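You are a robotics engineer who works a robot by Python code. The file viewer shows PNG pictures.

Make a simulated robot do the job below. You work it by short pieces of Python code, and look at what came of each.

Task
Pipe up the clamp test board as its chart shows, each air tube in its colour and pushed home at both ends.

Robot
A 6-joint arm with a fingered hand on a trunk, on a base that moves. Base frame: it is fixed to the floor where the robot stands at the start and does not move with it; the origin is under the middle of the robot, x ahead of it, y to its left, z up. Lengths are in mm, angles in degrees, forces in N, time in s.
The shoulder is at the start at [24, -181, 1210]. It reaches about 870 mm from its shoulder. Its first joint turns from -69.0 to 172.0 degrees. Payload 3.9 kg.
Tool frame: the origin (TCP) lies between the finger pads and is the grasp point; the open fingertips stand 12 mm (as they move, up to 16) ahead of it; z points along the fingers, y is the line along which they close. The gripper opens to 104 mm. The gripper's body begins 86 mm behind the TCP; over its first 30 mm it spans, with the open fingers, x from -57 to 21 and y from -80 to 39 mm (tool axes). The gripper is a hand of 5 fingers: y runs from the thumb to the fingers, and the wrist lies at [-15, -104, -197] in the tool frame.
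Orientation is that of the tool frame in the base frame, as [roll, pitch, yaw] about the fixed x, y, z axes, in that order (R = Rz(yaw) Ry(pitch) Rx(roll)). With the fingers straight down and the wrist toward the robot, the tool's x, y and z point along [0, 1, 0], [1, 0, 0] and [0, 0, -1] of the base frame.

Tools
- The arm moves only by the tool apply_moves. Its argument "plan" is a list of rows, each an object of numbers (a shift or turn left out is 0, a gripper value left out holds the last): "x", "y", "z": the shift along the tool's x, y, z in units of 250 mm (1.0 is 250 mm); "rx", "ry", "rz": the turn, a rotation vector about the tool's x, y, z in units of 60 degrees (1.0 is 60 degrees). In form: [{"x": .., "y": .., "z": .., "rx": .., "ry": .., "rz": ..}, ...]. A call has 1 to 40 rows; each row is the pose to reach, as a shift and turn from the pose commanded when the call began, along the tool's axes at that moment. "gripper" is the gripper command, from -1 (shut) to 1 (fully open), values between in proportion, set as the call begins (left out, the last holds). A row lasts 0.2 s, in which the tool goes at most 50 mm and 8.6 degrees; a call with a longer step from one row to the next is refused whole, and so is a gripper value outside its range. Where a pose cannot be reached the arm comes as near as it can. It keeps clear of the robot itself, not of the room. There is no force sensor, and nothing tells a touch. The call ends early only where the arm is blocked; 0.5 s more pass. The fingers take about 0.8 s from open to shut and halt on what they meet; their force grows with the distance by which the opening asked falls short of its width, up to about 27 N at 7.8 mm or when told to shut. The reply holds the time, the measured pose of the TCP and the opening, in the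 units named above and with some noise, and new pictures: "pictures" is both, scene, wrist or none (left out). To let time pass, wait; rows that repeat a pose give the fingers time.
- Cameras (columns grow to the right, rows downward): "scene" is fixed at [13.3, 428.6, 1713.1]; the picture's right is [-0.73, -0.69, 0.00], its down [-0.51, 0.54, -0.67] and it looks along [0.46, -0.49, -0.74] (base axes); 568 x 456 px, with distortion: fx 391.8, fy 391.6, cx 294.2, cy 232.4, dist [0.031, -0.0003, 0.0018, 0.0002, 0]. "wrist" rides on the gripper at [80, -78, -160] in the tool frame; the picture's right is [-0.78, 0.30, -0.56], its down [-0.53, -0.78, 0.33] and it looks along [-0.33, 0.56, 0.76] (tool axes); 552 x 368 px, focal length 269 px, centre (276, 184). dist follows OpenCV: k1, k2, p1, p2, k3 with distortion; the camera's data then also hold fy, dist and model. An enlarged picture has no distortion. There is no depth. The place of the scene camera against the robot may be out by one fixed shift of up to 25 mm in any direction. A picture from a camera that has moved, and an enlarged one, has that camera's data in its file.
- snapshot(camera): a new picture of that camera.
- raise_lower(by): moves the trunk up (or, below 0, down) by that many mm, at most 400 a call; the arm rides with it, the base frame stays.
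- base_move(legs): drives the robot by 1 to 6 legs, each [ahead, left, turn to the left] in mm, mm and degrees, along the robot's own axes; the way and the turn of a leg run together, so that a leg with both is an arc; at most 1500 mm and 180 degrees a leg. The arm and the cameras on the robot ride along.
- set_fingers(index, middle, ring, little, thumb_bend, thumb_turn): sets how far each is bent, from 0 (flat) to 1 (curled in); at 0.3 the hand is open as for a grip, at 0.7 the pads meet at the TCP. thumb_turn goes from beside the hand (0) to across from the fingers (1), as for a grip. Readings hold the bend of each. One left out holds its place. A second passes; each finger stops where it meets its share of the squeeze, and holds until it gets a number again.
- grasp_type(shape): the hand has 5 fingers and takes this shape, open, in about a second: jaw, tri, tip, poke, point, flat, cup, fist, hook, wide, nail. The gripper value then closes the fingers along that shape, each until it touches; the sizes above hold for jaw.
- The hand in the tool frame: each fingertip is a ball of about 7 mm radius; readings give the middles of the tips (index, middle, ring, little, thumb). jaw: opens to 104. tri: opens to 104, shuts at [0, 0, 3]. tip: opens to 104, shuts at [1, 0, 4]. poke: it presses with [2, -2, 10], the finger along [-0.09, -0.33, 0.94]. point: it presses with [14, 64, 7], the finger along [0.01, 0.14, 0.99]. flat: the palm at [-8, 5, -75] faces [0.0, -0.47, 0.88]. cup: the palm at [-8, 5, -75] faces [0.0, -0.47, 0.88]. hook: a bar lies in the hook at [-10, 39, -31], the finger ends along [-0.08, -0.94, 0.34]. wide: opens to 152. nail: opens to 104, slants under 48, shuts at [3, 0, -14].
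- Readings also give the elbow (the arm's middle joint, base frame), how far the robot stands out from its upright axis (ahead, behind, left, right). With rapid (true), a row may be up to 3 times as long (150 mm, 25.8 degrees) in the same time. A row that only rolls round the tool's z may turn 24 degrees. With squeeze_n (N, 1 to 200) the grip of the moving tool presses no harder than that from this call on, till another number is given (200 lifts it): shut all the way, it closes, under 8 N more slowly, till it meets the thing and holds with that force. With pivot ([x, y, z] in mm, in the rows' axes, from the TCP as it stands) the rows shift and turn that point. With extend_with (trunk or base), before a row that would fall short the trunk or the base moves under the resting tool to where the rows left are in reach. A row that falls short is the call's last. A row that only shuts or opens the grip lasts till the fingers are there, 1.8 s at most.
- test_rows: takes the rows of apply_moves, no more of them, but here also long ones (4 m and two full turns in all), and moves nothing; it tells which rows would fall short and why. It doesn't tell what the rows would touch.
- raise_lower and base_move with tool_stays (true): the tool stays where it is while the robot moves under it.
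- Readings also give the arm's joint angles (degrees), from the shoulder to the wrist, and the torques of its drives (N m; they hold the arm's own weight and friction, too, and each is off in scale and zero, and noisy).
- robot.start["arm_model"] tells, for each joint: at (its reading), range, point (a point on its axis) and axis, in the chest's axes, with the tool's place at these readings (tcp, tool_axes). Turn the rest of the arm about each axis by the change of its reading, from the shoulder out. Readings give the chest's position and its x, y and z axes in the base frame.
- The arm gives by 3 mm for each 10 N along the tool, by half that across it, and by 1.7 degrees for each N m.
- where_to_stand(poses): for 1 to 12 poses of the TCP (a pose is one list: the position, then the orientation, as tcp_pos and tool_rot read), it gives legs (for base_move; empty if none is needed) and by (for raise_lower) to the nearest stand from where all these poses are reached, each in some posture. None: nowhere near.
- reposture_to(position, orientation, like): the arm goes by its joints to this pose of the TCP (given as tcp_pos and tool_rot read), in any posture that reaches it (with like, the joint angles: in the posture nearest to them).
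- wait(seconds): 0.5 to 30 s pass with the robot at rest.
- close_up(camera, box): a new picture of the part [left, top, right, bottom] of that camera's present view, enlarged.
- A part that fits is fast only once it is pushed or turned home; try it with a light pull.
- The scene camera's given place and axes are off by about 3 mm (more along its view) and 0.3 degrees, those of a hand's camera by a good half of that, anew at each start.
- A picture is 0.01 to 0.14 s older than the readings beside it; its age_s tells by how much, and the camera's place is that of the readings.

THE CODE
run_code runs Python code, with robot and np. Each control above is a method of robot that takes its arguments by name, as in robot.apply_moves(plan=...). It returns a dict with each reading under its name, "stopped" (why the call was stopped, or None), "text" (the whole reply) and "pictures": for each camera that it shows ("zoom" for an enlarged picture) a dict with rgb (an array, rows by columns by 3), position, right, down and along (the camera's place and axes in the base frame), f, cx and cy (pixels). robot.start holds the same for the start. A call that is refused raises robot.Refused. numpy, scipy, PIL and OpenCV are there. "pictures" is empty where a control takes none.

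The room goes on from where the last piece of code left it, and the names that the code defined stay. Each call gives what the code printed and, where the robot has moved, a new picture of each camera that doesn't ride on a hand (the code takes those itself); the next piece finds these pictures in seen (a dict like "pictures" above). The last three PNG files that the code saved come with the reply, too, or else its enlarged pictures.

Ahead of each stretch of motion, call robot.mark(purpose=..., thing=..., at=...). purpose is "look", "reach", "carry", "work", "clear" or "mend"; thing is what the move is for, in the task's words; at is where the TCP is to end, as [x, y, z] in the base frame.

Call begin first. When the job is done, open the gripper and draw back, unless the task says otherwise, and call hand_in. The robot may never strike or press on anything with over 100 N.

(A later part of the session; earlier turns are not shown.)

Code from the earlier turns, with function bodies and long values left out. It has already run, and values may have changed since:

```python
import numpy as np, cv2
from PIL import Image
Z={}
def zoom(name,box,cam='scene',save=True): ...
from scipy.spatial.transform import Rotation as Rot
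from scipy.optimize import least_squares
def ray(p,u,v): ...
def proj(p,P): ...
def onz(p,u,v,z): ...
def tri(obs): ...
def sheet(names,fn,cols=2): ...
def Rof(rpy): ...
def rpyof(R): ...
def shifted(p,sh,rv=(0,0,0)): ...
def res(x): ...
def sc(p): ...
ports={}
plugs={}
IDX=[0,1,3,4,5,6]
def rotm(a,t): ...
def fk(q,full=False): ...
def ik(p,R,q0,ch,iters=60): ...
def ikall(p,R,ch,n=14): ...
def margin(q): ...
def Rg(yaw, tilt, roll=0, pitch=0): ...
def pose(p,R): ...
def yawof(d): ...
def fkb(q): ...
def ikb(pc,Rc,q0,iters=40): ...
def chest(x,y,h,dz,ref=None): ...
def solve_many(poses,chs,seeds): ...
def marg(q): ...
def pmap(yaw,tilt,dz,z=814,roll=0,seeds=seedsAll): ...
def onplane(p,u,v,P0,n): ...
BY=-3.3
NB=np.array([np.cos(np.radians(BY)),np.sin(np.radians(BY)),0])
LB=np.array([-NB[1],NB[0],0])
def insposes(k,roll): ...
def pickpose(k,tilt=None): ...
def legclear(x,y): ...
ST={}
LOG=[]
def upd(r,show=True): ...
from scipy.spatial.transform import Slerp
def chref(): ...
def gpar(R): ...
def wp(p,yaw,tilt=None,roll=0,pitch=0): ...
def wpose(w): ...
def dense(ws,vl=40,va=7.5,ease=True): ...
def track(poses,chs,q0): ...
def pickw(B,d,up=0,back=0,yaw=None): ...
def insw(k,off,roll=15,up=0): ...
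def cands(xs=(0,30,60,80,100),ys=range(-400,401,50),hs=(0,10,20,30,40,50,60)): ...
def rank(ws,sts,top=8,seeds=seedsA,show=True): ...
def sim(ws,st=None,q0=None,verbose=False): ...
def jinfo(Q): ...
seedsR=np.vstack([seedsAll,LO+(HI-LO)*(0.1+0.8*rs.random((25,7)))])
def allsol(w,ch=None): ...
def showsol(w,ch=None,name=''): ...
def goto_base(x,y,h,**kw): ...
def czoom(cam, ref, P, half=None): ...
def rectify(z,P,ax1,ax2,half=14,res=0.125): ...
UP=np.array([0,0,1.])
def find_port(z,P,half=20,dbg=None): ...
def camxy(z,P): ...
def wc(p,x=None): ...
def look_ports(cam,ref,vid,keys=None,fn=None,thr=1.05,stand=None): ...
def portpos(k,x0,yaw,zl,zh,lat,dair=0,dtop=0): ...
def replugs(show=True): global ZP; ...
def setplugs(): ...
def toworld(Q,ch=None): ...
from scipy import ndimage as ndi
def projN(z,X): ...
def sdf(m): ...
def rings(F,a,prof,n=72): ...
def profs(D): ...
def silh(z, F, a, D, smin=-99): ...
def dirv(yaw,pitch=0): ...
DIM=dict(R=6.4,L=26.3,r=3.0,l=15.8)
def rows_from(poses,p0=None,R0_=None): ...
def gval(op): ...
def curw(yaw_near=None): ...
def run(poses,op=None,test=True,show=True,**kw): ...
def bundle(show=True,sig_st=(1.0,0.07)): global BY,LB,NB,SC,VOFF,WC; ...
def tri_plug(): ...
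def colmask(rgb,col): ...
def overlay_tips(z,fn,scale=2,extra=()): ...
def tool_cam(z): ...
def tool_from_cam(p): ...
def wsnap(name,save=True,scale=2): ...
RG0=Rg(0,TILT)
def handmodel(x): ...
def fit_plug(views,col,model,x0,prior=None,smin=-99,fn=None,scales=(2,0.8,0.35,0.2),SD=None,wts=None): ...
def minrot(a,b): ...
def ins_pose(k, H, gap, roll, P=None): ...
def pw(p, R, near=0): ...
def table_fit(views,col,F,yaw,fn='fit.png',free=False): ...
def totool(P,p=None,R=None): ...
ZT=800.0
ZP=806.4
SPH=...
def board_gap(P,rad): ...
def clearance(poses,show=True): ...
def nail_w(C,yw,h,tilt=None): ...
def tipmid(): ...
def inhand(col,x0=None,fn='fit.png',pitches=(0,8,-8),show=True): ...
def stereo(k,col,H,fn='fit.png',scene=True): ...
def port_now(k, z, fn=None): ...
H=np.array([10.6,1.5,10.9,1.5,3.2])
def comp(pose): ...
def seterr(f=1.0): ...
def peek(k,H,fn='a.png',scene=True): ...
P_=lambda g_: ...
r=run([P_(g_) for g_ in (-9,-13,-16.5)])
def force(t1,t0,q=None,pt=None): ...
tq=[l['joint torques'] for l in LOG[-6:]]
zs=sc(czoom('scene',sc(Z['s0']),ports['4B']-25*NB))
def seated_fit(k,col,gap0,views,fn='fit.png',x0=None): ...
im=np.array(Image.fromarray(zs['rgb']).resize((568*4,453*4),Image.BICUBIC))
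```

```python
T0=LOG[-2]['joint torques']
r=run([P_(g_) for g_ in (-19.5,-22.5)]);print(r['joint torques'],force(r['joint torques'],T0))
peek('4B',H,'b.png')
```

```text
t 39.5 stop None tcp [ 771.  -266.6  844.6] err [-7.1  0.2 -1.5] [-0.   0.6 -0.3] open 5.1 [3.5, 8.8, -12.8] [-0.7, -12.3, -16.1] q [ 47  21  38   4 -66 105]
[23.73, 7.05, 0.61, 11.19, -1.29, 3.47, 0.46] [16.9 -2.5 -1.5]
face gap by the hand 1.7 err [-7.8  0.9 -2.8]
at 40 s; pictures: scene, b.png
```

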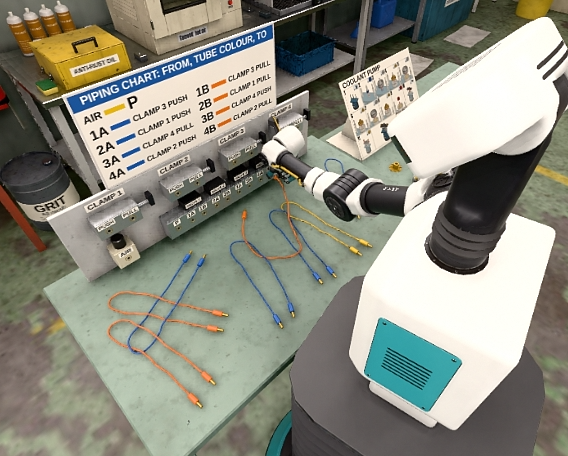

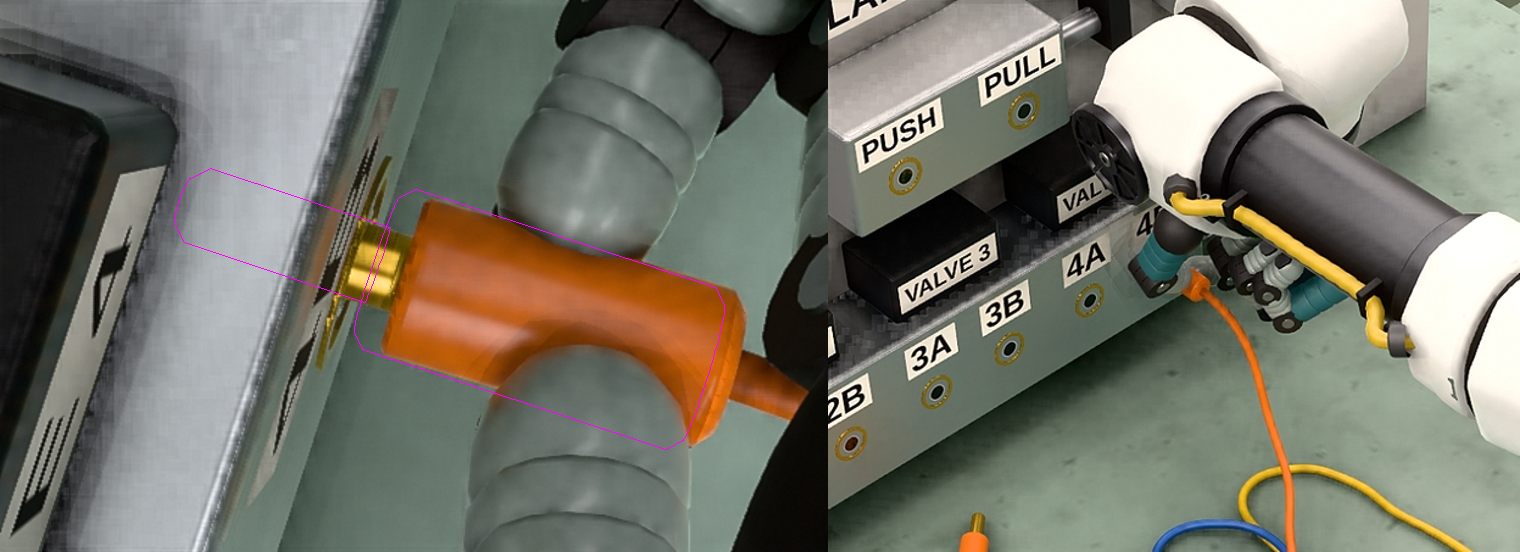

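```python
def gapfit(k,col,gap0=4,fn=None,z=None):
    zw=ST['zw'] if z is None else z;e=np.cross(NB,ports[k]-zw['position']);e/=np.linalg.norm(e);SD=[sdf(colmask(zw['rgb'],col))];best=None
    def model(x):
        a=dirv(BY+x[1],0);return ports[k]+x[2]*e-x[0]*a,a,dict(DIM,l=1.5)
    for g0 in (gap0,gap0+2.5,gap0-2.5):
        x,g=fit_plug([zw],col,model,[g0,0,0],prior=lambda x:np.array([x[2]/1.5,x[1]/10]),SD=SD,scales=(1.2,.5,.25))
        if best is None or g>best[1]: best=(x,g)
    x,g=fit_plug([zw],col,model,best[0],prior=lambda x:np.array([x[2]/1.5,x[1]/10]),SD=SD,scales=(.25,),fn=fn);print(k,'gap %.1f yaw %.1f off %.1f'%tuple(x),round(g,2));return x[0]
gapfit('4B','O')
r=run([P_(g_) for g_ in (-25.5,-28.5)]);print(r['joint torques'],force(r['joint torques'],T0))
peek('4B',H,'b.png');gapfit('4B','O')
```

```text
4B gap 3.3 yaw 1.3 off 0.8 0.35
t 40.2 stop None tcp [ 775.3 -267.   843.5] err [-8.8  0.1 -2.6] [-0.   0.7 -0.3] open 5.0 [3.5, 8.8, -12.8] [-1.8, -11.6, -16.0] q [ 49  20  33   4 -63 104]
[26.02, 7.19, 0.61, 11.64, -1.6, 4.11, 0.43] [20.2 -4.  -1.8]
face gap by the hand -4.3 err [-7.7  0.  -3.1]
4B gap -1.9 yaw 1.3 off -0.4 0.41
at 40 s; pictures: scene, b.png
```

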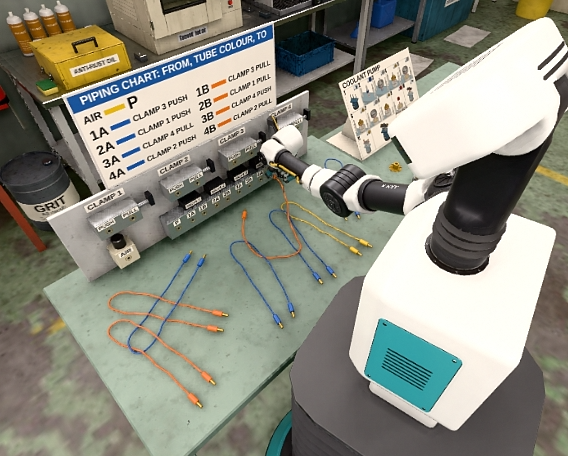

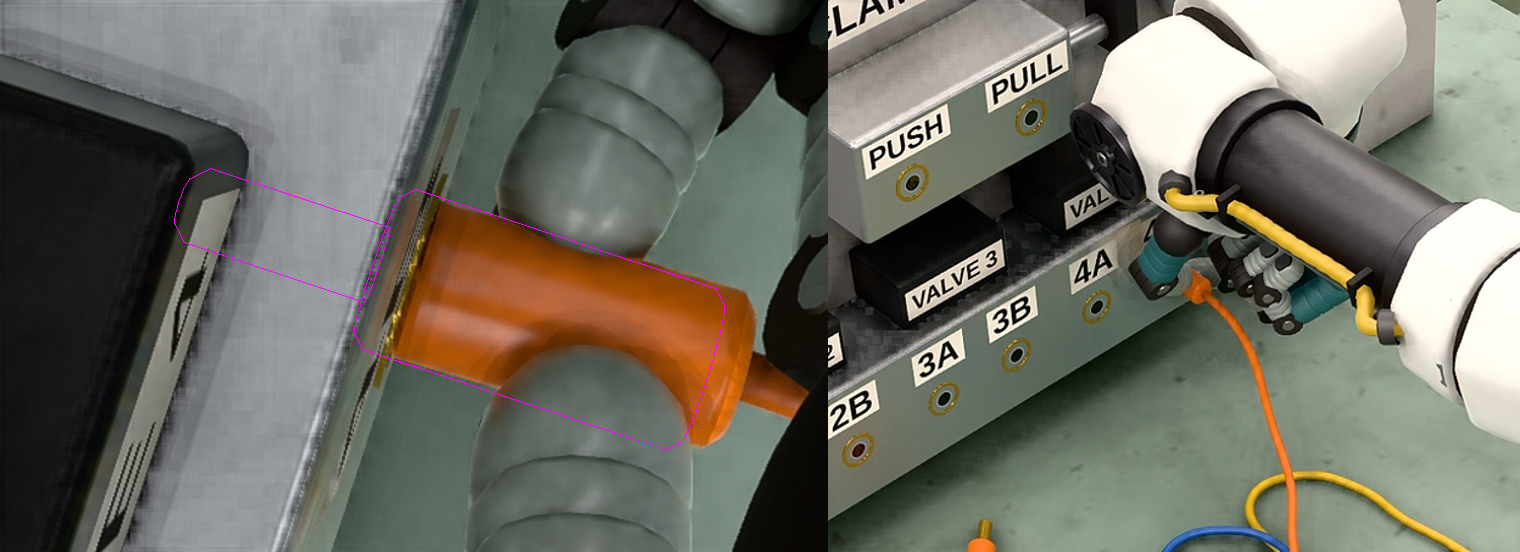

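```python
r=run([P_(g_) for g_ in (-22,-16,-11.5)]);print(r['joint torques'],force(r['joint torques'],T0))
peek('4B',H,'b.png');gapfit('4B','O',0)
```

```text
t 41.3 stop None tcp [ 771.9 -265.1  845.4] err [ 4.8  1.3 -0.7] [-0.  -0.  -0.2] open 3.8 [3.5, 9.7, -12.3] [2.1, -11.8, -15.0] q [ 43  21  44   5 -68 106]
[14.93, 6.76, 0.64, 6.59, -0.99, -1.26, -0.29] [-10.8   2.    2.8]
face gap by the hand 0.8 err [ 4.3  1.5 -0.2]
4B gap -1.0 yaw -1.9 off 0.5 0.39
at 41 s; pictures: scene, b.png
```

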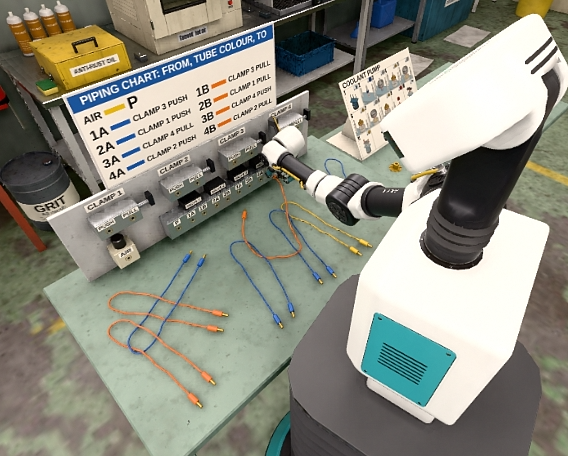

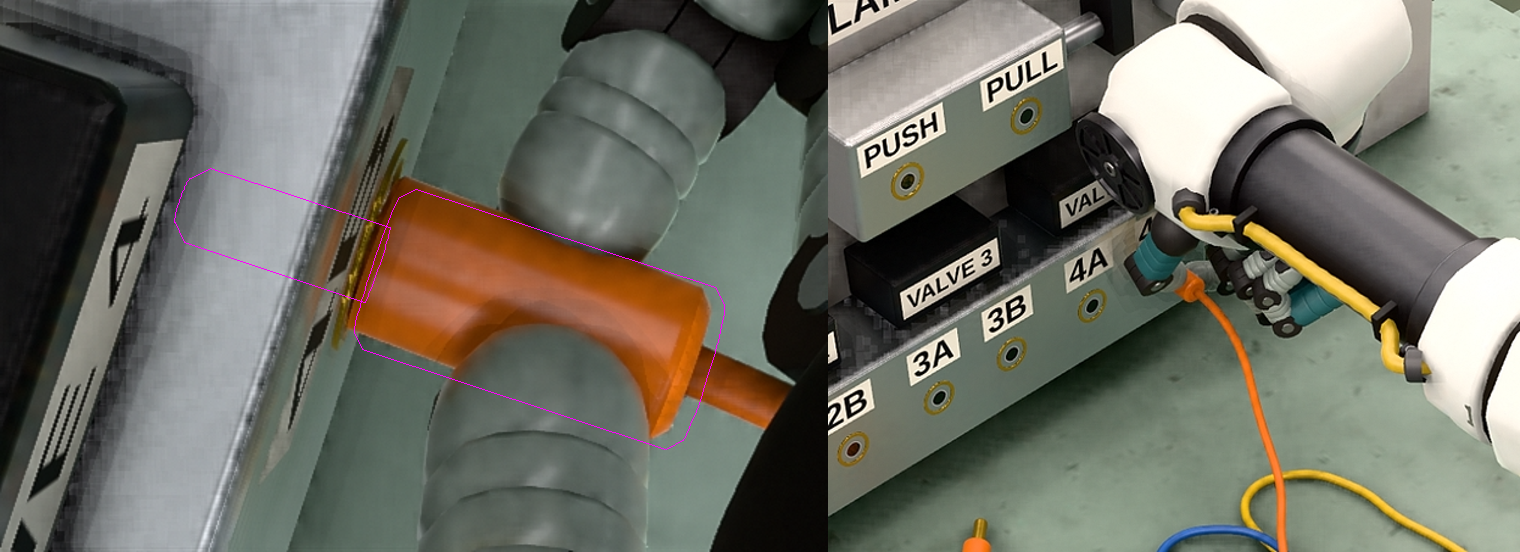

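```python
from scipy.interpolate import CubicSpline
setplugs()
SC_=np.array([c for c,r_ in SPH.values()]+[[2,0,-14]],float);SR_=np.array([r_ for c,r_ in SPH.values()]+[28.])
def qsol(pose,ch=None,near=None,side=-1):
    q,e=solve_many([pose],[ch or ST['ch']],np.vstack([[ST['q'] if near is None else near],seedsR[:14]]));o=[qq for qq,ee in zip(q[0,0],e[0,0]) if ee<2e-3 and qq[5]<0 and jinfo(qq)[0]*side>0]
    if not o: return None
    return max(o,key=lambda q:min(marg(q),abs(jinfo(q)[0])*150))
def jplan(qa,qb,ch=None,zmin=850,smin=55,anchor=None,reach=520,zmax=1050,via=None,nv=3,show=True,side=-1):
    ch=ch or ST['ch'];u=np.linspace(0,1,33);uk=np.linspace(0,1,nv+2);ends=toworld(np.array([qa,qb]),ch)
    ramp=np.clip(np.minimum(u,1-u)/0.2,0,1)
    def spheres(P,R): return P[:,None]+np.einsum('nij,kj->nki',R,SC_)
    Se=spheres(ends[0],ends[1]);ge=board_gap(Se,SR_);he=Se[...,2]-SR_
    g0=np.where(u[:,None]<.5,ge[0],ge[1]);h0=np.where(u[:,None]<.5,he[0],he[1])
    gmin=np.minimum(g0,smin)*(1-ramp[:,None])+smin*ramp[:,None];hmin=np.minimum(h0,zmin)*(1-ramp[:,None])+zmin*ramp[:,None]
    def Qof(x):
        K=qa+uk[:,None]*(qb-qa);K[1:-1][:,IDX]+=x.reshape(nv,6);return CubicSpline(uk,K,bc_type='natural')
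    def rr(x):
        Q=Qof(x)(u);P,R,pts=toworld(Q,ch);S=spheres(P,R);sv=jinfo(Q)*side
        Sc=(S-ch[0])@ch[1];body=np.hypot(np.maximum(Sc[...,0]-40,0),np.maximum(np.abs(Sc[...,1])-60,0))-SR_
        o=[np.diff(Q[:,IDX],axis=0).ravel()/6,np.diff(P,axis=0).ravel()/12,np.diff(P,2,axis=0).ravel()/3,
           np.maximum(0,8-marg(Q))/1.0,np.maximum(0,0.2-sv)*40,np.maximum(0,gmin-board_gap(S,SR_)).ravel()/3,np.maximum(0,hmin-(S[...,2]-SR_)).ravel()/3,
           np.maximum(0,P[:,2]-zmax)/10,np.maximum(0,170-body).ravel()/5,np.maximum(0,900-pts[:,2:5,2]).ravel()/5,np.maximum(0,-640-S[...,1]+SR_).ravel()/5]
        if anchor is not None: o.append(np.maximum(0,np.linalg.norm(P-anchor,axis=1)-reach)/3)
        if via is not None:
            for t,p in via: o.append((P[int(round(t*32))]-p)/4)
        return np.concatenate(o)
    f=least_squares(lambda d:rr(d-1),np.ones(nv*6),diff_step=0.02,max_nfev=40);F=Qof(f.x-1);Q=F(np.linspace(0,1,200))
    if show: print('jplan cost %.0f marg %.0f sv %.2f'%(f.cost,marg(Q).min(),(jinfo(Q)*side).min()))
    return Q
def q2poses(Q,pa,pb,ch=None):
    # the model's small errors are blended out at both ends
    P,R,_=toworld(Q,ch);u=np.linspace(0,1,len(Q))[:,None]
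    dp=(pa[0]-P[0])*(1-u)+(pb[0]-P[-1])*u;rv=Rot.from_matrix(pa[1]@R[0].T).as_rotvec()*(1-u)+Rot.from_matrix(pb[1]@R[-1].T).as_rotvec()*u
    return list(zip(P+dp,Rot.from_rotvec(rv).as_matrix()@R))
def line(pa,pb,n=20):
    sl=Slerp([0,1],Rot.from_matrix([pa[1],pb[1]]));return [(pa[0]+(pb[0]-pa[0])*t,sl(t).as_matrix()) for t in np.linspace(0,1,n)]
def retime(path,vl=42,va=8.0,v0=0.35,v1=0.35,smooth=True):
    P=np.array([p for p,R in path]);R=Rot.from_matrix([R for p,R in path])
    dc=np.maximum(np.linalg.norm(np.diff(P,axis=0),axis=1)/vl,np.degrees((R[1:]*R[:-1].inv()).magnitude())/va);keep=np.r_[True,dc>1e-7];P=P[keep];R=R[np.nonzero(keep)[0]];c=np.r_[0,np.cumsum(dc[dc>1e-7])]
    n=max(1,int(np.ceil(c[-1])))
    while True:
        k=np.arange(n);w=np.minimum(1,np.minimum(v0+0.33*k,v1+0.33*(n-1-k)))
        if w.sum()>=c[-1]: break
        n+=1
    t=np.clip(np.cumsum(w)/w.sum()*c[-1],0,c[-1]);Rs=Slerp(c,R)(t).as_matrix();Ps=np.stack([np.interp(t,c,P[:,i]) for i in range(3)],1)
    return list(zip(Ps,Rs))
def draw(paths,fn='a.png',pic=None):
    pic=pic or sc(robot.snapshot(camera='scene')['pictures']['scene']);im=np.array(Image.fromarray(pic['rgb']).resize((1136,912),Image.LANCZOS))
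    for p,R in paths:
        u=proj(pic,p)*2+.5;v=proj(pic,np.r_[p[:2],ZT])*2+.5;cv2.line(im,tuple(u.astype(int)),tuple(v.astype(int)),(255,255,255),1);cv2.circle(im,tuple(u.astype(int)),3,(255,0,255),-1)
    Image.fromarray(im).save(fn)
GB=17.5
def grip_pose(X,h,tilt=None,yaw=None): return wpose(nail_w(X[:3]-GB*dirv(X[3]),X[3] if yaw is None else yaw,h,tilt))
def plugX(k): B,d=plugs[k];return np.r_[B+26*d,yawof(d),0]
def retreat(pose,up=28,back=18):
    p,R=pose;U=R@RG0.T;return (p+U@np.array([-back,0,up]),R)
X=plugX('B3b');print(X)
for k in('B3b','O4a','O4b','B4a','B4b'):
    q=qsol(grip_pose(plugX(k),7));print(k,None if q is None else (np.round(q[IDX]),jinfo(q)))
H0=np.array([13.5,1.3,10.9,1.5,2.0])
for k in('4A','3B','3A'):
  for roll in (0,-5):
    q=qsol(ins_pose(k,H0,-30,roll));print(k,roll,None if q is None else (np.round(q[IDX]),jinfo(q)));clearance([ins_pose(k,H0,-21,roll)])
```

```text
[ 385.8 -124.2  806.4  162.6    0. ]
B3b (array([ -6.,  39.,  99.,  85., -90., -47.]), array([-0.4]))
O4a None
O4b None
B4a None
B4b None
4A 0 (array([ 47.,   9.,  29., -40., -61., 124.]), array([-0.2]))
clear board/table {'cam': (11, 212), 'stalk': (34, 202), 'body': (26, 80), 'thumbbase': (15, 83), 'knuck': (24, 67), 'wrist': (54, 154), 'little': (57, 53), 'ring': (39, 53), 'mid': (24, 58)}
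4A -5 (array([ 48.,   8.,  24., -48., -60., 128.]), array([-0.2]))
clear board/table {'cam': (3, 204), 'stalk': (33, 193), 'body': (26, 77), 'thumbbase': (15, 78), 'knuck': (24, 70), 'wrist': (54, 144), 'little': (57, 54), 'ring': (39, 55), 'mid': (24, 61)}
3B 0 (array([ 48.,   5.,  28., -44., -64., 127.]), array([-0.2]))
clear board/table {'cam': (11, 212), 'stalk': (34, 202), 'body': (26, 80), 'thumbbase': (15, 83), 'knuck': (24, 67), 'wrist': (54, 154), 'little': (57, 53), 'ring': (39, 53), 'mid': (24, 58)}
3B -5 (array([ 49.,   4.,  22., -51., -63., 131.]), array([-0.1]))
clear board/table {'cam': (3, 204), 'stalk': (33, 193), 'body': (26, 77), 'thumbbase': (15, 78), 'knuck': (24, 70), 'wrist': (54, 144), 'little': (57, 54), 'ring': (39, 55), 'mid': (24, 61)}
3A 0 (array([ 49.,   1.,  25., -47., -65., 131.]), array([-0.2]))
clear board/table {'cam': (11, 212), 'stalk': (34, 202), 'body': (26, 80), 'thumbbase': (15, 83), 'knuck': (24, 67), 'wrist': (54, 154), 'little': (57, 53), 'ring': (39, 53), 'mid': (24, 58)}
3A -5 (array([ 52.,   0.,  17., -54., -64., 136.]), array([-0.1]))
clear board/table {'cam': (3, 204), 'stalk': (33, 193), 'body': (26, 77), 'thumbbase': (15, 78), 'knuck': (24, 70), 'wrist': (54, 144), 'little': (57, 54), 'ring': (39, 55), 'mid': (24, 61)}
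at 41 s; pictures: none, as the robot has not moved
```

```python
def cur(): return ST['cp'].copy(),ST['cR'].copy()
def qat(pose,q0=None,ch=None):
    q,e=ik(pose[0],pose[1],ST['q'] if q0 is None else q0,ch or ST['ch']);assert e<3e-3,e;return q
def runlong(ps,**kw):
    while len(ps)>40: run(ps[:40],**kw);ps=ps[40:];kw.pop('op',None)
    return run(ps,**kw)
robot.mark(purpose='clear',thing='orange air tube plug in port 4B',at=retreat(P_(-16))[0].tolist())
r=run([P_(-15.5),P_(-15.5),retreat(P_(-15.5),12,3),retreat(P_(-15.5),30,18)],op=23)
pa=cur();pb=grip_pose(X,75);pc=grip_pose(X,34)
qb=qsol(pb);Q=jplan(qat(pa),qb,zmin=855)
path=q2poses(Q,pa,pb)+line(pb,pc);ps=retime(path);print(len(ps));clearance(ps)
print(robot.test_rows(plan=rows_from(ps[:40],*cur()))['text'][:300])
draw(ps)
```

```text
t 42.7 stop None tcp [ 753.6 -281.5  873.2] err [-0.6 -0.6 -0. ] [-0.   0.1 -0.1] open 24.4 [2.6, 19.2, -13.9] [1.5, -19.7, -15.5] q [ 39  24  55   9 -75 106]
jplan cost 32 marg 28 sv 0.27
25
clear board/table {'cam': (55, 188), 'stalk': (77, 176), 'body': (47, 53), 'thumbbase': (37, 57), 'knuck': (44, 41), 'wrist': (90, 125), 'little': (80, 27), 'ring': (62, 27), 'mid': (46, 32)}
every row is in reach
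fingertips at the last pose, as now bent (base frame): [[408.0, -110.0, 833.0], [426.0, -140.0, 857.0], [443.0, -148.0, 857.0], [455.0, -154.0, 858.0], [397.0, -148.0, 834.0]]
at 43 s; pictures: scene, a.png
```

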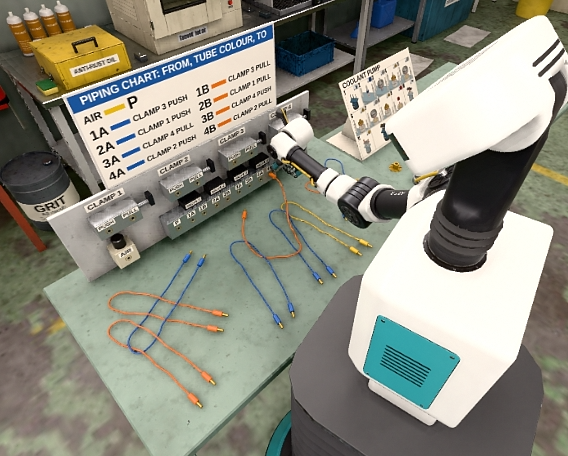

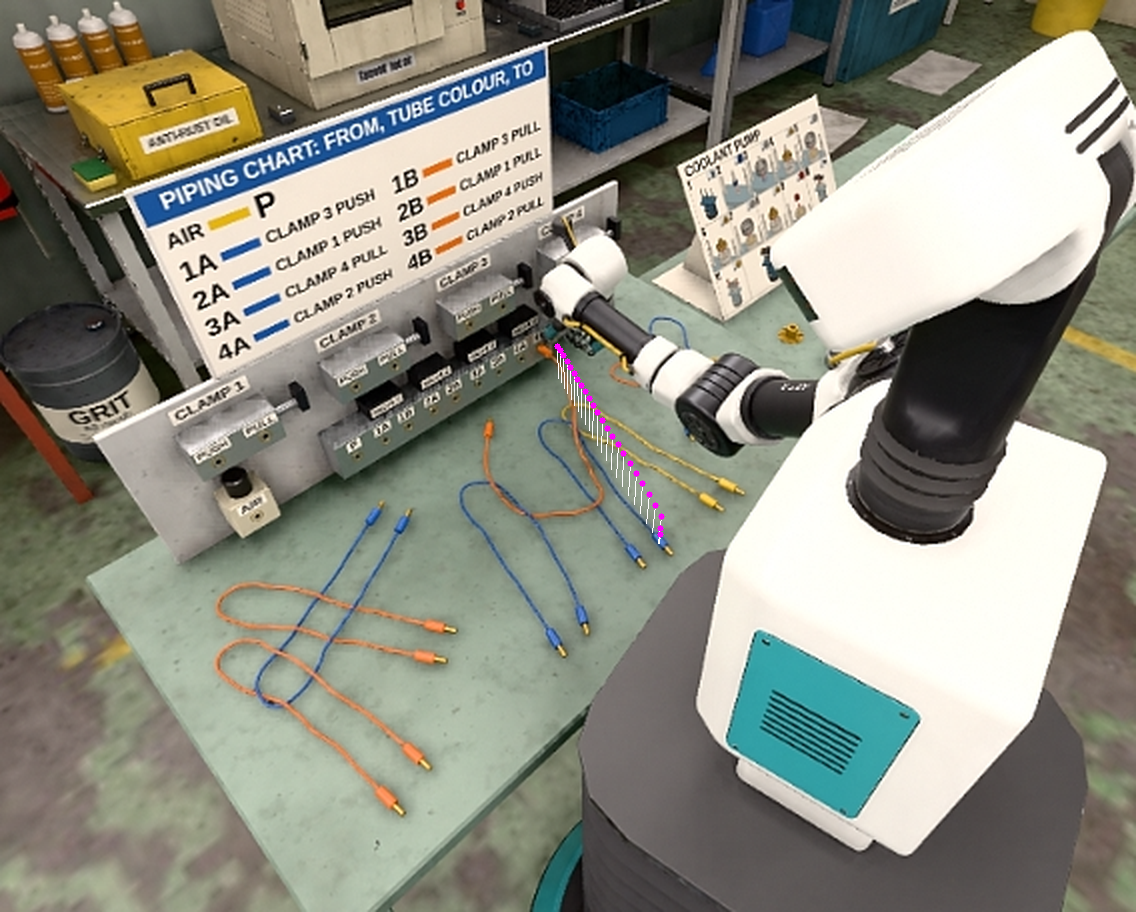

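```python
zoom('x',[225,160,345,280]);Image.fromarray(Z['x']['rgb']).resize((1136,906),Image.BICUBIC).save('x.png')
robot.mark(purpose='reach',thing='blue air tube plug for 4A',at=grip_pose(X,7)[0].tolist())
r=run(ps)
w=wsnap('w13');z=czoom('wrist',wc(w),X[:3]-5*dirv(X[3]));X1=table_fit([wc(z)],'B',X[:3],X[3]);print(X1-X)
```

```text
x (453, 568, 3) 1478.7 318.5 273.4
t 48.8 stop None tcp [ 396.9 -126.5  822.4] err [-0.6  0.5  2.1] [-0.1  0.3  0.1] open 23.6 [2.6, 19.2, -13.9] [2.8, -19.1, -14.6] q [ -6  43 104  88 -90 -42]
plug [ 381.6 -124.1  165. ] 0.71 [0.79]
[-4.3  0.1  0.   2.3  0. ]
at 49 s; pictures: scene, x.png, w13.png, fit.png
```

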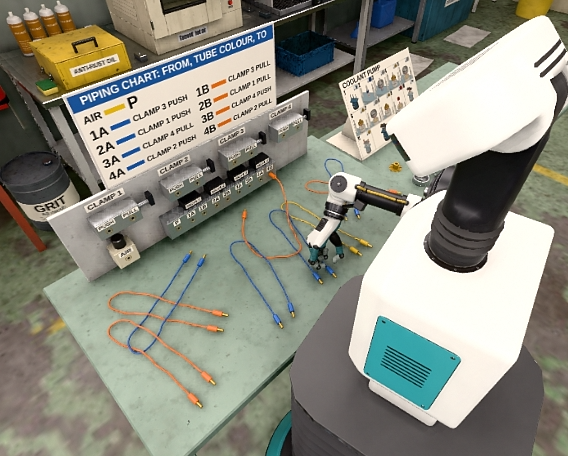

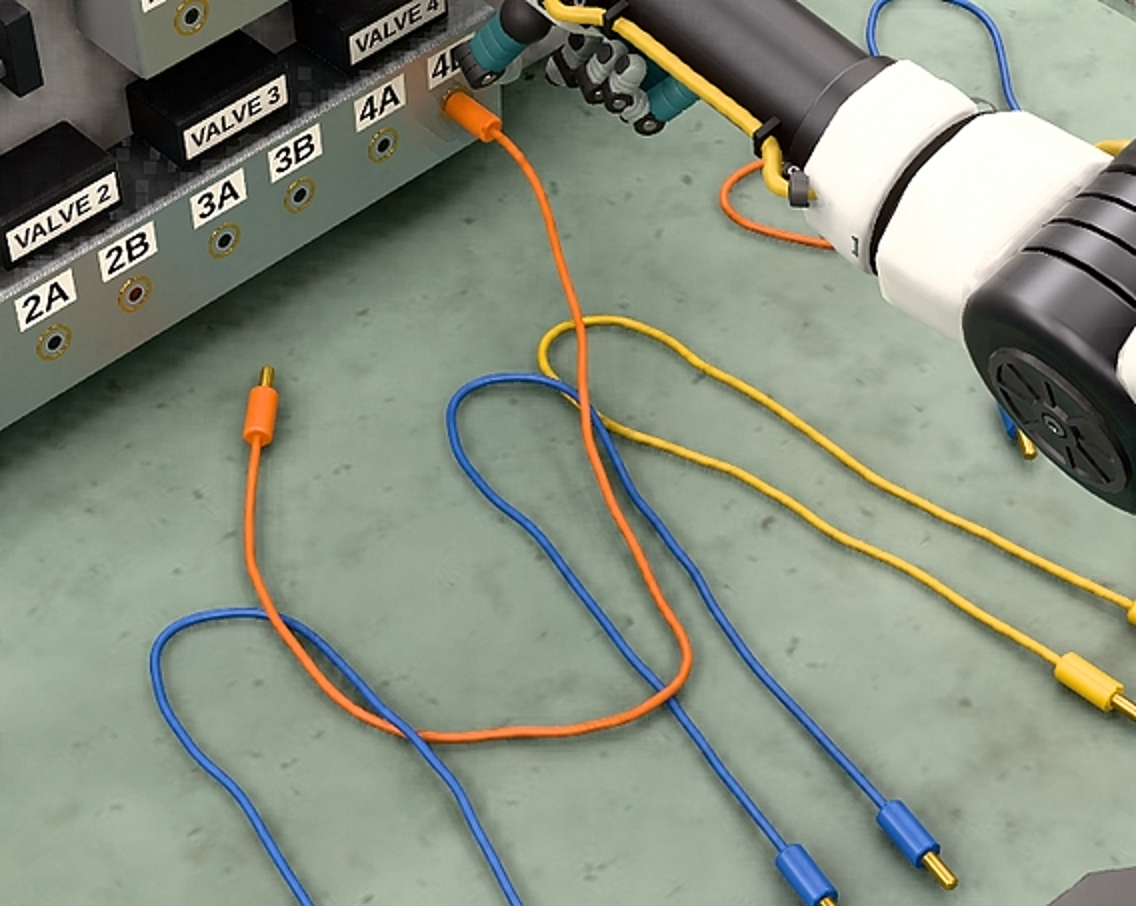

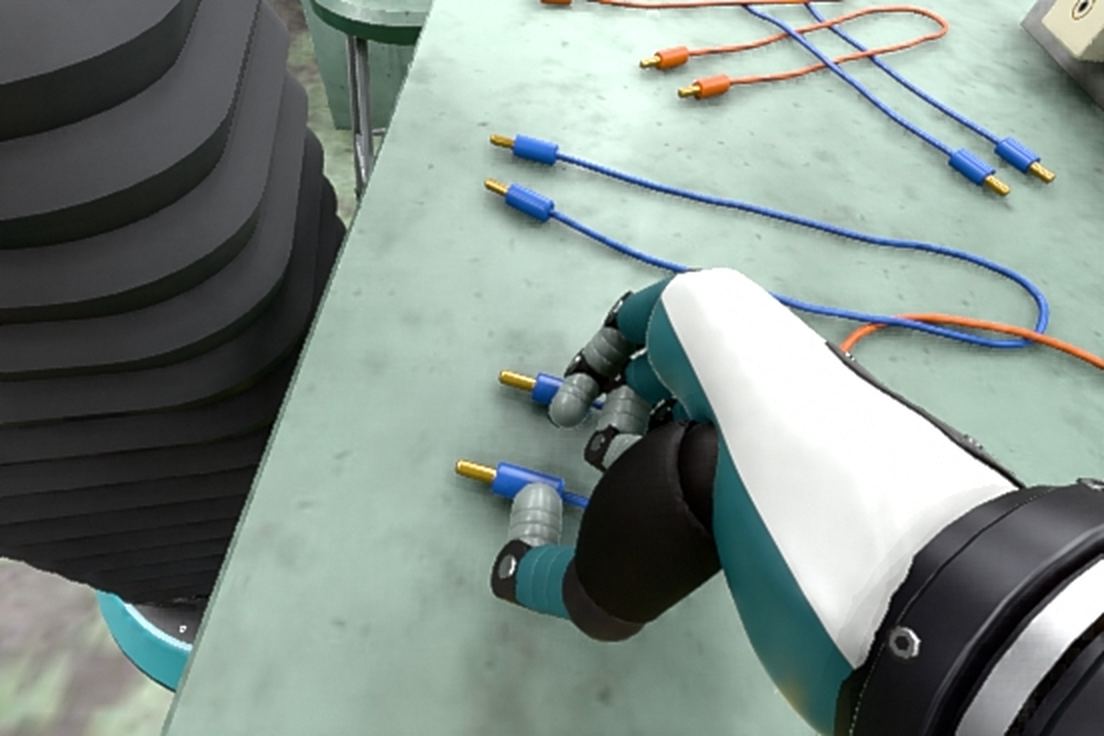

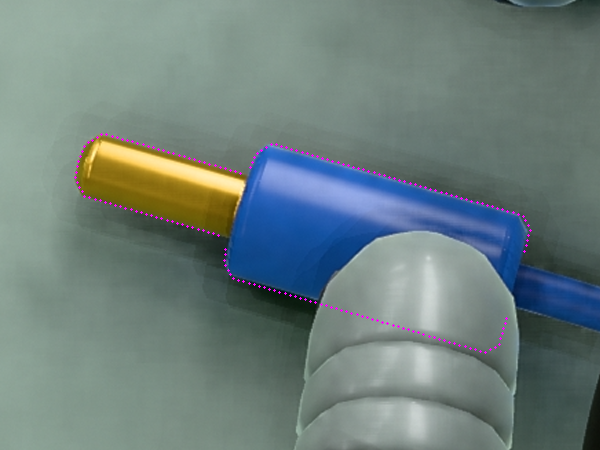

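```python
def profs(D):
    c=D.get('c',1.0);cr=D.get('cr',1.0);cp=D.get('cp',1.2);cq=D.get('cq',1.2)
    return [(-D['L'],D['R']-cr),(-D['L']+cr,D['R']),(-c,D['R']),(0,D['R']-c)],[(0,D['r']),(D['l']-cp,D['r']),(D['l'],D['r']-cq)]
def refine(views,col,model,x0,prior=None,fn=None,iters=3,win=0.6,smax=99):
    x=np.array(x0,float);IM=[cv2.GaussianBlur(z['rgb'].astype(np.float32),(0,0),0.6) for z in views];MK=[colmask(z['rgb'],col) for z in views]
    for it in range(iters):
        F,a,D=model(x);SI=[silh(z,F,a,D) for z in views];ED=[]
        def pts(x,k,ends=False):
            F,a,D=model(x);pb,pp=profs(D);X=np.vstack([rings(F,a,pb),rings(F,a,pp)]);U=projN(views[k],X);i,j,t,s_=SI[k]
            return (U[i],U[j],((X[i]*(1-t)+X[j]*t)-F)@a) if ends else U[i]*(1-t)+U[j]*t
        for k in range(len(views)):
            u=pts(x,k);A,B,sa=pts(x,k,True);t=B-A;n=np.c_[t[:,1],-t[:,0]]/np.linalg.norm(t,axis=1,keepdims=True);s_=SI[k][3]
            w_=max(win*s_,2.0);d=np.linspace(-w_,w_,33);G=u[:,None]+d[None,:,None]*n[:,None]
            V=np.stack([ndi.map_coordinates(IM[k][...,c],[G[...,1],G[...,0]],order=1,mode='nearest') for c in range(3)],-1)
            g=np.linalg.norm(np.gradient(V,d,axis=1),axis=-1);m=g.argmax(1);gm=g.max(1)
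            W=np.clip(g-0.5*gm[:,None],0,None)*(np.abs(d[None]-d[m][:,None])<1.8);off=(W*d).sum(1)/np.maximum(W.sum(1),1e-6)
            at=lambda q:ndi.map_coordinates(MK[k].astype(np.float32),[q[:,1],q[:,0]],order=0,mode='constant')>.5
            e=u+off[:,None]*n;ok=(m>1)&(m<31)&(gm>6)&at(e-n*max(0.5*s_,1.5))&~at(e+n*max(0.45*s_,2))&(sa<smax)
            ED.append((e,n,ok,s_))
        def rr(x):
            o=[]
            for k,(e,n,ok,s_) in enumerate(ED):
                r_=(((pts(x,k)-e)*n).sum(1)/s_)[ok];o.append(r_/np.sqrt(0.12**2+r_**2)*1.5)
            rr.r=np.concatenate(o)
            if prior: o.append(prior(x))
            return np.concatenate(o)
        f=least_squares(lambda d:rr(x+d-1),np.ones(len(x)),diff_step=0.005,max_nfev=30);x=x+f.x-1
    rr(x);refine.sd=np.sqrt(np.diag(np.linalg.pinv(f.jac.T@f.jac)))*rr.r.std();refine.n=[int(e[2].sum()) for e in ED];rms=float(np.sqrt((rr.r**2).mean())/1.5*0.12)
    if fn:
        ims=[]
        for k,z in enumerate(views):
            u=pts(x,k);c=u.mean(0);S=600/(56*SI[k][3]);M=np.array([[S,0,300-S*c[0]],[0,S,200-S*c[1]]]);im=cv2.warpAffine(z['rgb'],M,(600,400),flags=cv2.INTER_CUBIC)
            for p,o_ in zip(u@M[:,:2].T+M[:,2],ED[k][2]): cv2.circle(im,(int(round(p[0])),int(round(p[1]))),1,(255,0,255) if o_ else (255,255,255),-1)
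            ims.append(im)
        Image.fromarray(np.hstack(ims)).save(fn)
    return x,rms
def dimmodel(x): return np.r_[x[:2],ZP],dirv(x[2]),dict(R=x[3],L=x[4],r=x[5],l=x[6],c=x[7],cr=x[8],cp=x[9],cq=x[10])
Z['B3b']=z
for zz,col,X_ in [(wc(z),'B',X1),(wc(Z['pl']),'O',np.array([706.8,-141.2,806,-33.3,0]))]:
    X_=table_fit([zz],col,X_[:3],X_[3],fn=None)
    x,rms=refine([zz],col,dimmodel,np.r_[X_[:2],X_[3],6.4,26.2,3,15.8,1,1,1.2,1.2],fn='f%s.png'%col,iters=4);print(np.round(x,2).tolist(),round(rms,3),refine.n)
```

```text
plug [ 381.6 -124.1  165. ] 0.71 [0.79]
[383.1, -121.42, 162.76, 8.78, -151.19, 2.93, 15.93, 1.28, 45.02, 0.93, 0.99] 0.078 [3]
plug [ 707.  -141.3  -33.1] 0.96 [0.99]
[706.84, -141.12, -32.99, 6.17, 25.95, 2.93, 15.92, 0.56, 1.18, 0.96, 1.03] 0.023 [190]
at 49 s; pictures: fB.png, fO.png
```

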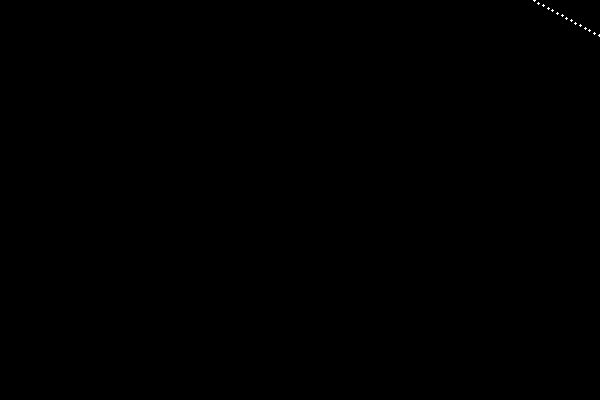

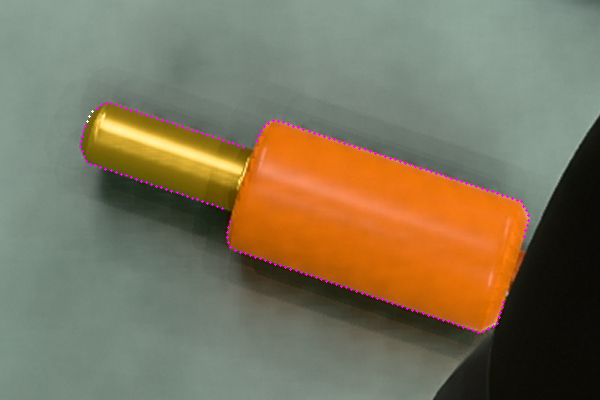

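```python
DIM=dict(R=6.18,L=25.95,r=2.93,l=15.92,c=0.56,cr=1.15,cp=0.96,cq=1.03)
free=lambda x:(x[:3],dirv(x[3],x[4]),DIM)
for zz,col,X_ in [(wc(Z['B3b']),'B',X1),(wc(Z['pl']),'O',np.array([706.84,-141.12,806.4,-33,0]))]:
    for dz,pt in [(0,0),(1.5,4),(-1.5,-4)]:
        rd=(zz['position']-X_[:3]);rd/=rd[2]
        x,g=fit_plug([zz],col,free,X_+np.r_[dz*rd,0.45*pt,pt],scales=(.5,.25));x,rms=refine([zz],col,free,x,fn='f%s.png'%col,iters=4);print(col,np.round(x,2).tolist(),round(rms,3),refine.n,np.round(refine.sd,2).tolist())
```

```text
B [381.74, -124.25, 806.65, 165.27, -0.25] 0.029 [122] [0.01, 0.03, 0.08, 0.07, 0.16]
B [381.74, -124.25, 806.65, 165.27, -0.25] 0.029 [122] [0.01, 0.03, 0.08, 0.07, 0.16]
B [381.74, -124.26, 806.67, 165.26, -0.28] 0.029 [122] [0.01, 0.03, 0.08, 0.07, 0.16]
O [706.83, -141.16, 806.3, -32.89, 0.26] 0.023 [191] [0.01, 0.02, 0.04, 0.04, 0.11]
O [706.83, -141.16, 806.3, -32.89, 0.26] 0.023 [191] [0.01, 0.02, 0.04, 0.04, 0.11]
O [706.83, -141.16, 806.3, -32.89, 0.26] 0.023 [191] [0.01, 0.02, 0.04, 0.04, 0.11]
at 49 s; pictures: fB.png, fO.png
```

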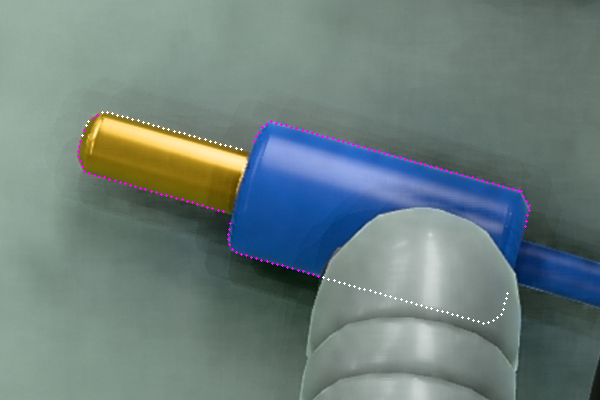

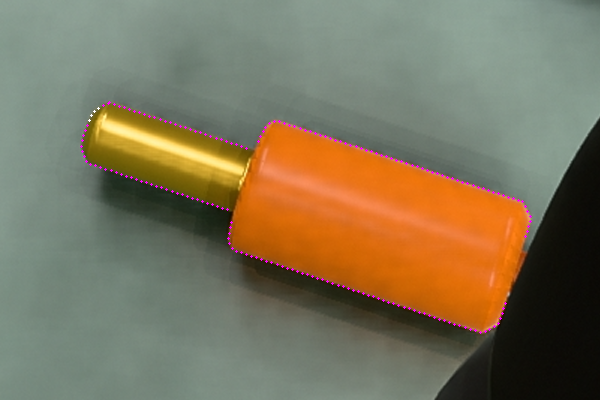

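```python
import inspect
src=None
x,rms=refine(ST['views'][:1],'O',handmodel,[10.7,1,9.8,2.5,5.9],iters=4);print('first plug, refit',np.round(x,2),refine.n)
def colmask(rgb,col):
    f=cv2.GaussianBlur(rgb.astype(np.float32),(0,0),0.8);R_,G_,B_=f[...,0],f[...,1],f[...,2]
    warm=((R_-B_)/(R_+B_+20)>0.2)&(R_>G_*0.93)&(R_-B_>48)|((R_-B_)/(R_+B_+20)>0.3)&(R_>G_*0.9)&(R_<G_*1.35)&(R_-B_>32)
    m=warm|((B_-R_)/(R_+B_+20)>0.2)&(B_>G_*1.18)&(B_-R_>30) if col=='B' else warm
    m=ndi.binary_closing(m,iterations=2);return ndi.binary_fill_holes(m)
def locate(X,col,fn='fit.png'):
    w=wsnap('wh',save=False);z=wc(czoom('wrist',wc(w),X[:3]-5*dirv(X[3])));SD=[sdf(colmask(z['rgb'],col))];best=None
    m2=lambda x:(np.r_[x[:2],X[2]],dirv(x[2],X[4]),DIM)
    for dx in (0,3,-3):
        x,g=fit_plug([z],col,m2,np.r_[(X[:3]+dx*dirv(X[3]))[:2],X[3]],SD=SD,scales=(3,1.2,.5,.25))
        if best is None or g>best[1]: best=(x,g)
    x,g=best;x,rms=refine([z],col,free,np.r_[x[:2],X[2],x[2],X[4]],prior=lambda x:np.array([(x[2]-ZP)/2,x[4]/5]),fn=fn,iters=4)
    print('plug',np.round(x,1),'g %.2f rms %.3f'%(g,rms),refine.n,'moved',x-X);return x
def take(X,hs=(21,12,7.8,6.6),lift=(8,16,24,33),yaw=None):
    ps=[grip_pose(X,h,yaw=yaw) for h in hs];run(ps)
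    run(ps[-1:]*2,op=0,squeeze_n=5)
    return run([grip_pose(X,hs[-1]+h,yaw=yaw) for h in lift])
def inhand(col,x0=None,fn='fit.png',snap=True):
    w=wsnap('wh',save=False) if snap else Z['wh'];m=tipmid();z=czoom('wrist',wc(w),ST['p']+ST['R']@RG0.T@(m+[13,0,-2]));zt=tool_cam(z);SD=[sdf(colmask(zt['rgb'],col))]
    def prior(x):
        c=x[:3]-GB*dirv(x[3],x[4]);return np.array([(c[1]-m[1]+0.7)/2,(c[2]-m[2]+3)/3,x[3]/15,x[4]/25])
    starts=([np.array(x0,float)] if x0 is not None else [])+[np.r_[m+[0,-0.7,-3]+GB*dirv(yw_,pt),yw_,pt] for yw_,pt in([(2,2)] if x0 is not None else [(2,2),(8,0),(-6,0),(0,10),(0,-10)])];best=None
    for xx in starts:
        x,g=fit_plug([zt],col,handmodel,xx,prior,SD=SD)
        if best is None or g>best[1]+0.02: best=(x,g)
    x,rms=refine([zt],col,handmodel,best[0],prior,fn=fn,iters=5);ST['zt']=zt
    print('in hand',np.round(x,1).tolist(),'g %.2f rms %.3f'%(best[1],rms),refine.n,'tip',x[:3]+16*dirv(x[3],x[4]),'off tips',x[:3]-GB*dirv(x[3],x[4])-m);return x
X=locate(X1,'B')
r=take(X)
H=inhand('B')
```

```text
first plug, refit [10.3  1.8 11.7  1.4  3.2] [165]
plug [ 381.7 -124.2  806.7  165.3   -0.2] g 0.80 rms 0.030 [121] moved [ 0.2 -0.1  0.3  0.3 -0.2]
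t 49.9 stop None tcp [ 395.  -126.2  794.2] err [1.4 0.3 1.3] [-0.   0.3 -0.3] open 23.0 [2.6, 19.2, -13.9] [2.8, -19.1, -14.6] q [ -4  38  99  84 -94 -47]
t 50.9 stop None tcp [ 395.2 -126.4  793.9] err [1.6 0.1 1. ] [-0.   0.3 -0.3] open 11.7 [4.2, 8.7, -12.1] [2.3, -16.9, -15.2] q [ -4  38  99  84 -94 -47]
t 52.2 stop None tcp [ 392.7 -124.5  825. ] err [-0.9  2.  -0.9] [-0.1  0.3 -0.2] open 7.7 [2.5, 9.6, -13.6] [2.7, -14.4, -15.1] q [ -6  42 104  88 -92 -42]
in hand [12.7, 2.4, 11.3, 3.6, 2.2] g 0.74 rms 0.049 [121] tip [28.7  3.4 11.9] off tips [ 0.2 -1.1 -3.1]
at 52 s; pictures: scene, fit.png
```

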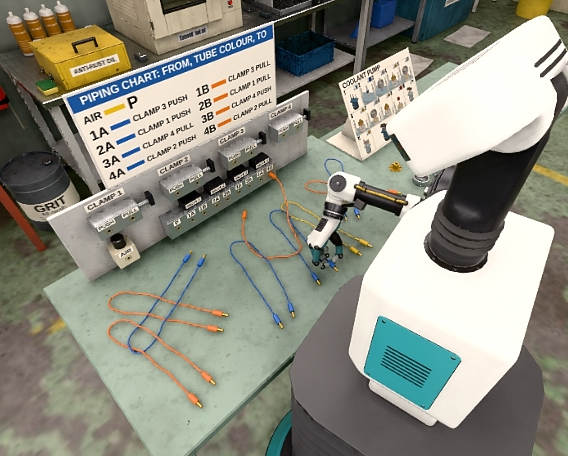

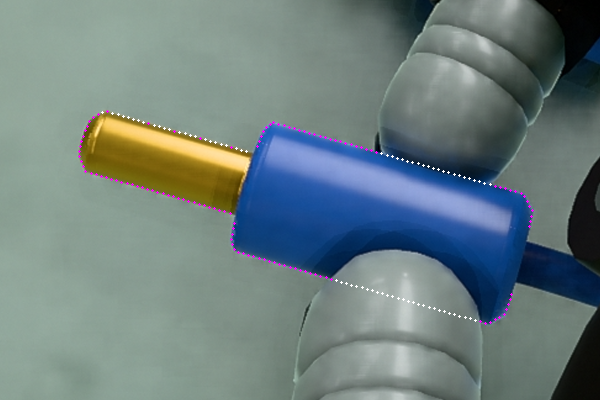

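```python
def carry_path(k,H,roll,gap=10,anchor=None,via=None,zmin=850,pre=48,**kw):
    pa=cur();pb=ins_pose(k,H,pre,roll);pb=(pb[0]+[0,0,10],pb[1]);pc=ins_pose(k,H,gap+12,roll);pd=ins_pose(k,H,gap,roll)
    qb=qsol(pb);Q=jplan(qat(pa),qb,zmin=zmin,anchor=anchor,via=via,**kw)
    ps=retime(q2poses(Q,pa,pb)+line(pb,pc)+line(pc,pd),v1=0.15);print(len(ps));clearance(ps);return ps
ROLL=0;K='4A'
ps=carry_path(K,H,ROLL)
robot.mark(purpose='carry',thing='blue air tube plug to port 4A',at=ins_pose(K,H,-16,ROLL)[0].tolist())
r=run(ps)
H=inhand('B',H);Image.fromarray(Z['wh']['rgb']).resize((1104,736),Image.LANCZOS).save('w.png')
Pk=port_now(K,czoom('wrist',wc(Z['wh']),ports[K]),'a.png')
```

```text
jplan cost 36 marg 14 sv 0.37
27
clear board/table {'cam': (27, 199), 'stalk': (60, 188), 'body': (55, 62), 'thumbbase': (43, 68), 'knuck': (55, 49), 'wrist': (80, 137), 'little': (88, 35), 'ring': (70, 35), 'mid': (55, 40)}
t 58.7 stop None tcp [ 744.6 -229.5  845.7] err [-1.1 -0.7  1.4] [-0.  -0.1 -0.1] open 8.0 [3.3, 9.0, -13.9] [2.7, -14.4, -15.1] q [ 36   8  48 -38 -71 120]
in hand [12.7, 2.9, 11.7, 4.3, 2.1] g 0.82 rms 0.051 [166] tip [28.7  4.1 12.3] off tips [-0.1 -1.1 -3. ]
port 4A score 0.92 across 0.66 raw [0.  1.  0.6]
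at 59 s; pictures: scene, fit.png, w.png, a.png
```

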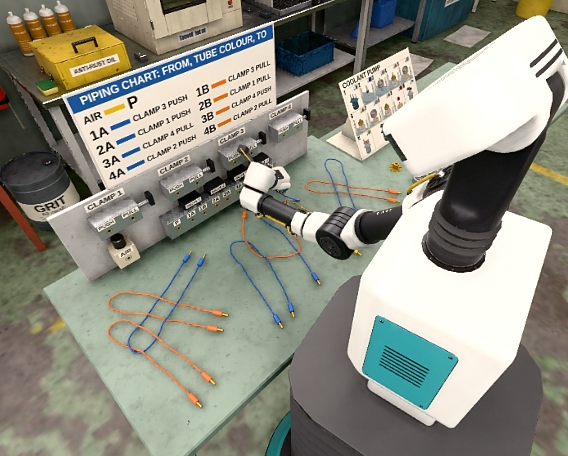

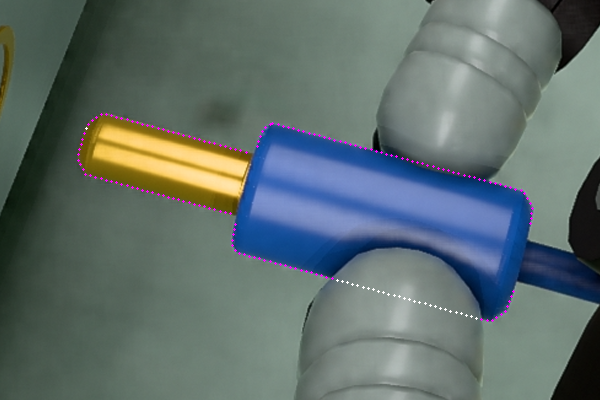

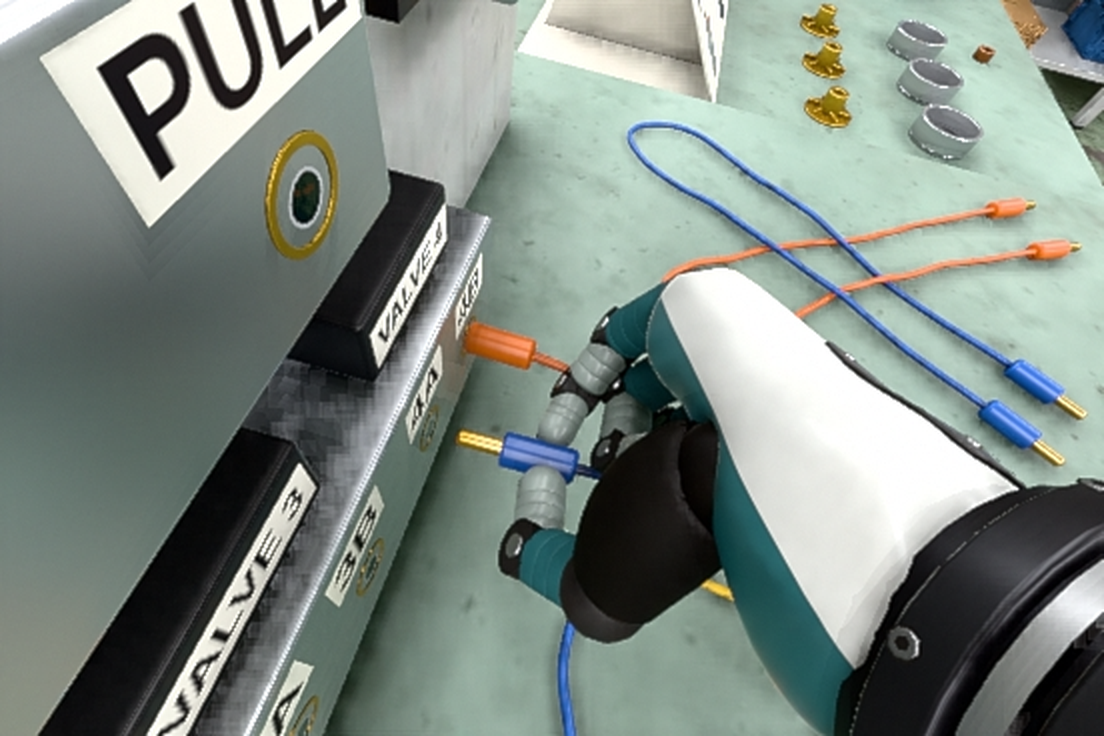

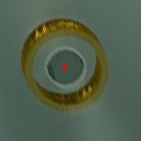

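```python
o=look_ports('wrist',Z['wh'],'i4A',keys=['C3pull','4A','3B'],thr=0.9);bundle(1)
H=inhand('B',H,snap=False,fn=None);Pk=port_now(K,czoom('wrist',wc(Z['wh']),ports[K]))
seterr();print(ST['e'][0])
P_=lambda g_:comp(ins_pose(K,H,g_,ROLL,Pk))
robot.mark(purpose='work',thing='push blue air tube plug into port 4A',at=P_(-16)[0].tolist())
T0=ST['r']['joint torques']
r=run([P_(g_) for g_ in (6,2,-1,-4.5,-8.5)]);print(force(r['joint torques'],T0))
peek(K,H,'a.png',scene=False)
```

```text
SC [-0.67, 0.38, -10.24, -0.08, 0.03, 0.05] WC [0.23, -1.5, -2.69, 0.0, -0.1, -0.08] sd [0.38, 0.41, 0.58, 0.04, 0.04, 0.07]
board [793.57, -2.36, 854.95, 974.76, 0.03, -0.08] sd [0.85, 0.09, 0.56, 0.57, 0.17, 0.08] cost 23.0
stands {0: [0.0, 0.0, -0.0], 1: [-0.52, -0.3, 0.03]} rms 0.03 max 0.09
in hand [12.7, 2.7, 11.7, 4.3, 2.0] g 0.82 rms 0.052 [166] tip [28.6  3.9 12.2] off tips [-0.1 -1.3 -3. ]
port 4A score 0.92 across 0.43 raw [0.  0.9 0.9]
[-0.2  0.4  0.2]
t 60.0 stop None tcp [ 762.8 -230.9  843.7] err [-1.5 -1.3  0.4] [-0.1 -0.  -0.2] open 8.0 [3.3, 9.0, -13.9] [2.1, -13.1, -16.6] q [ 42   8  38 -40 -67 123]
[3.3 0.2 0.4]
face gap by the hand 9.4 err [-2.2 -0.5 -0.7]
at 60 s; pictures: scene, a.png
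```

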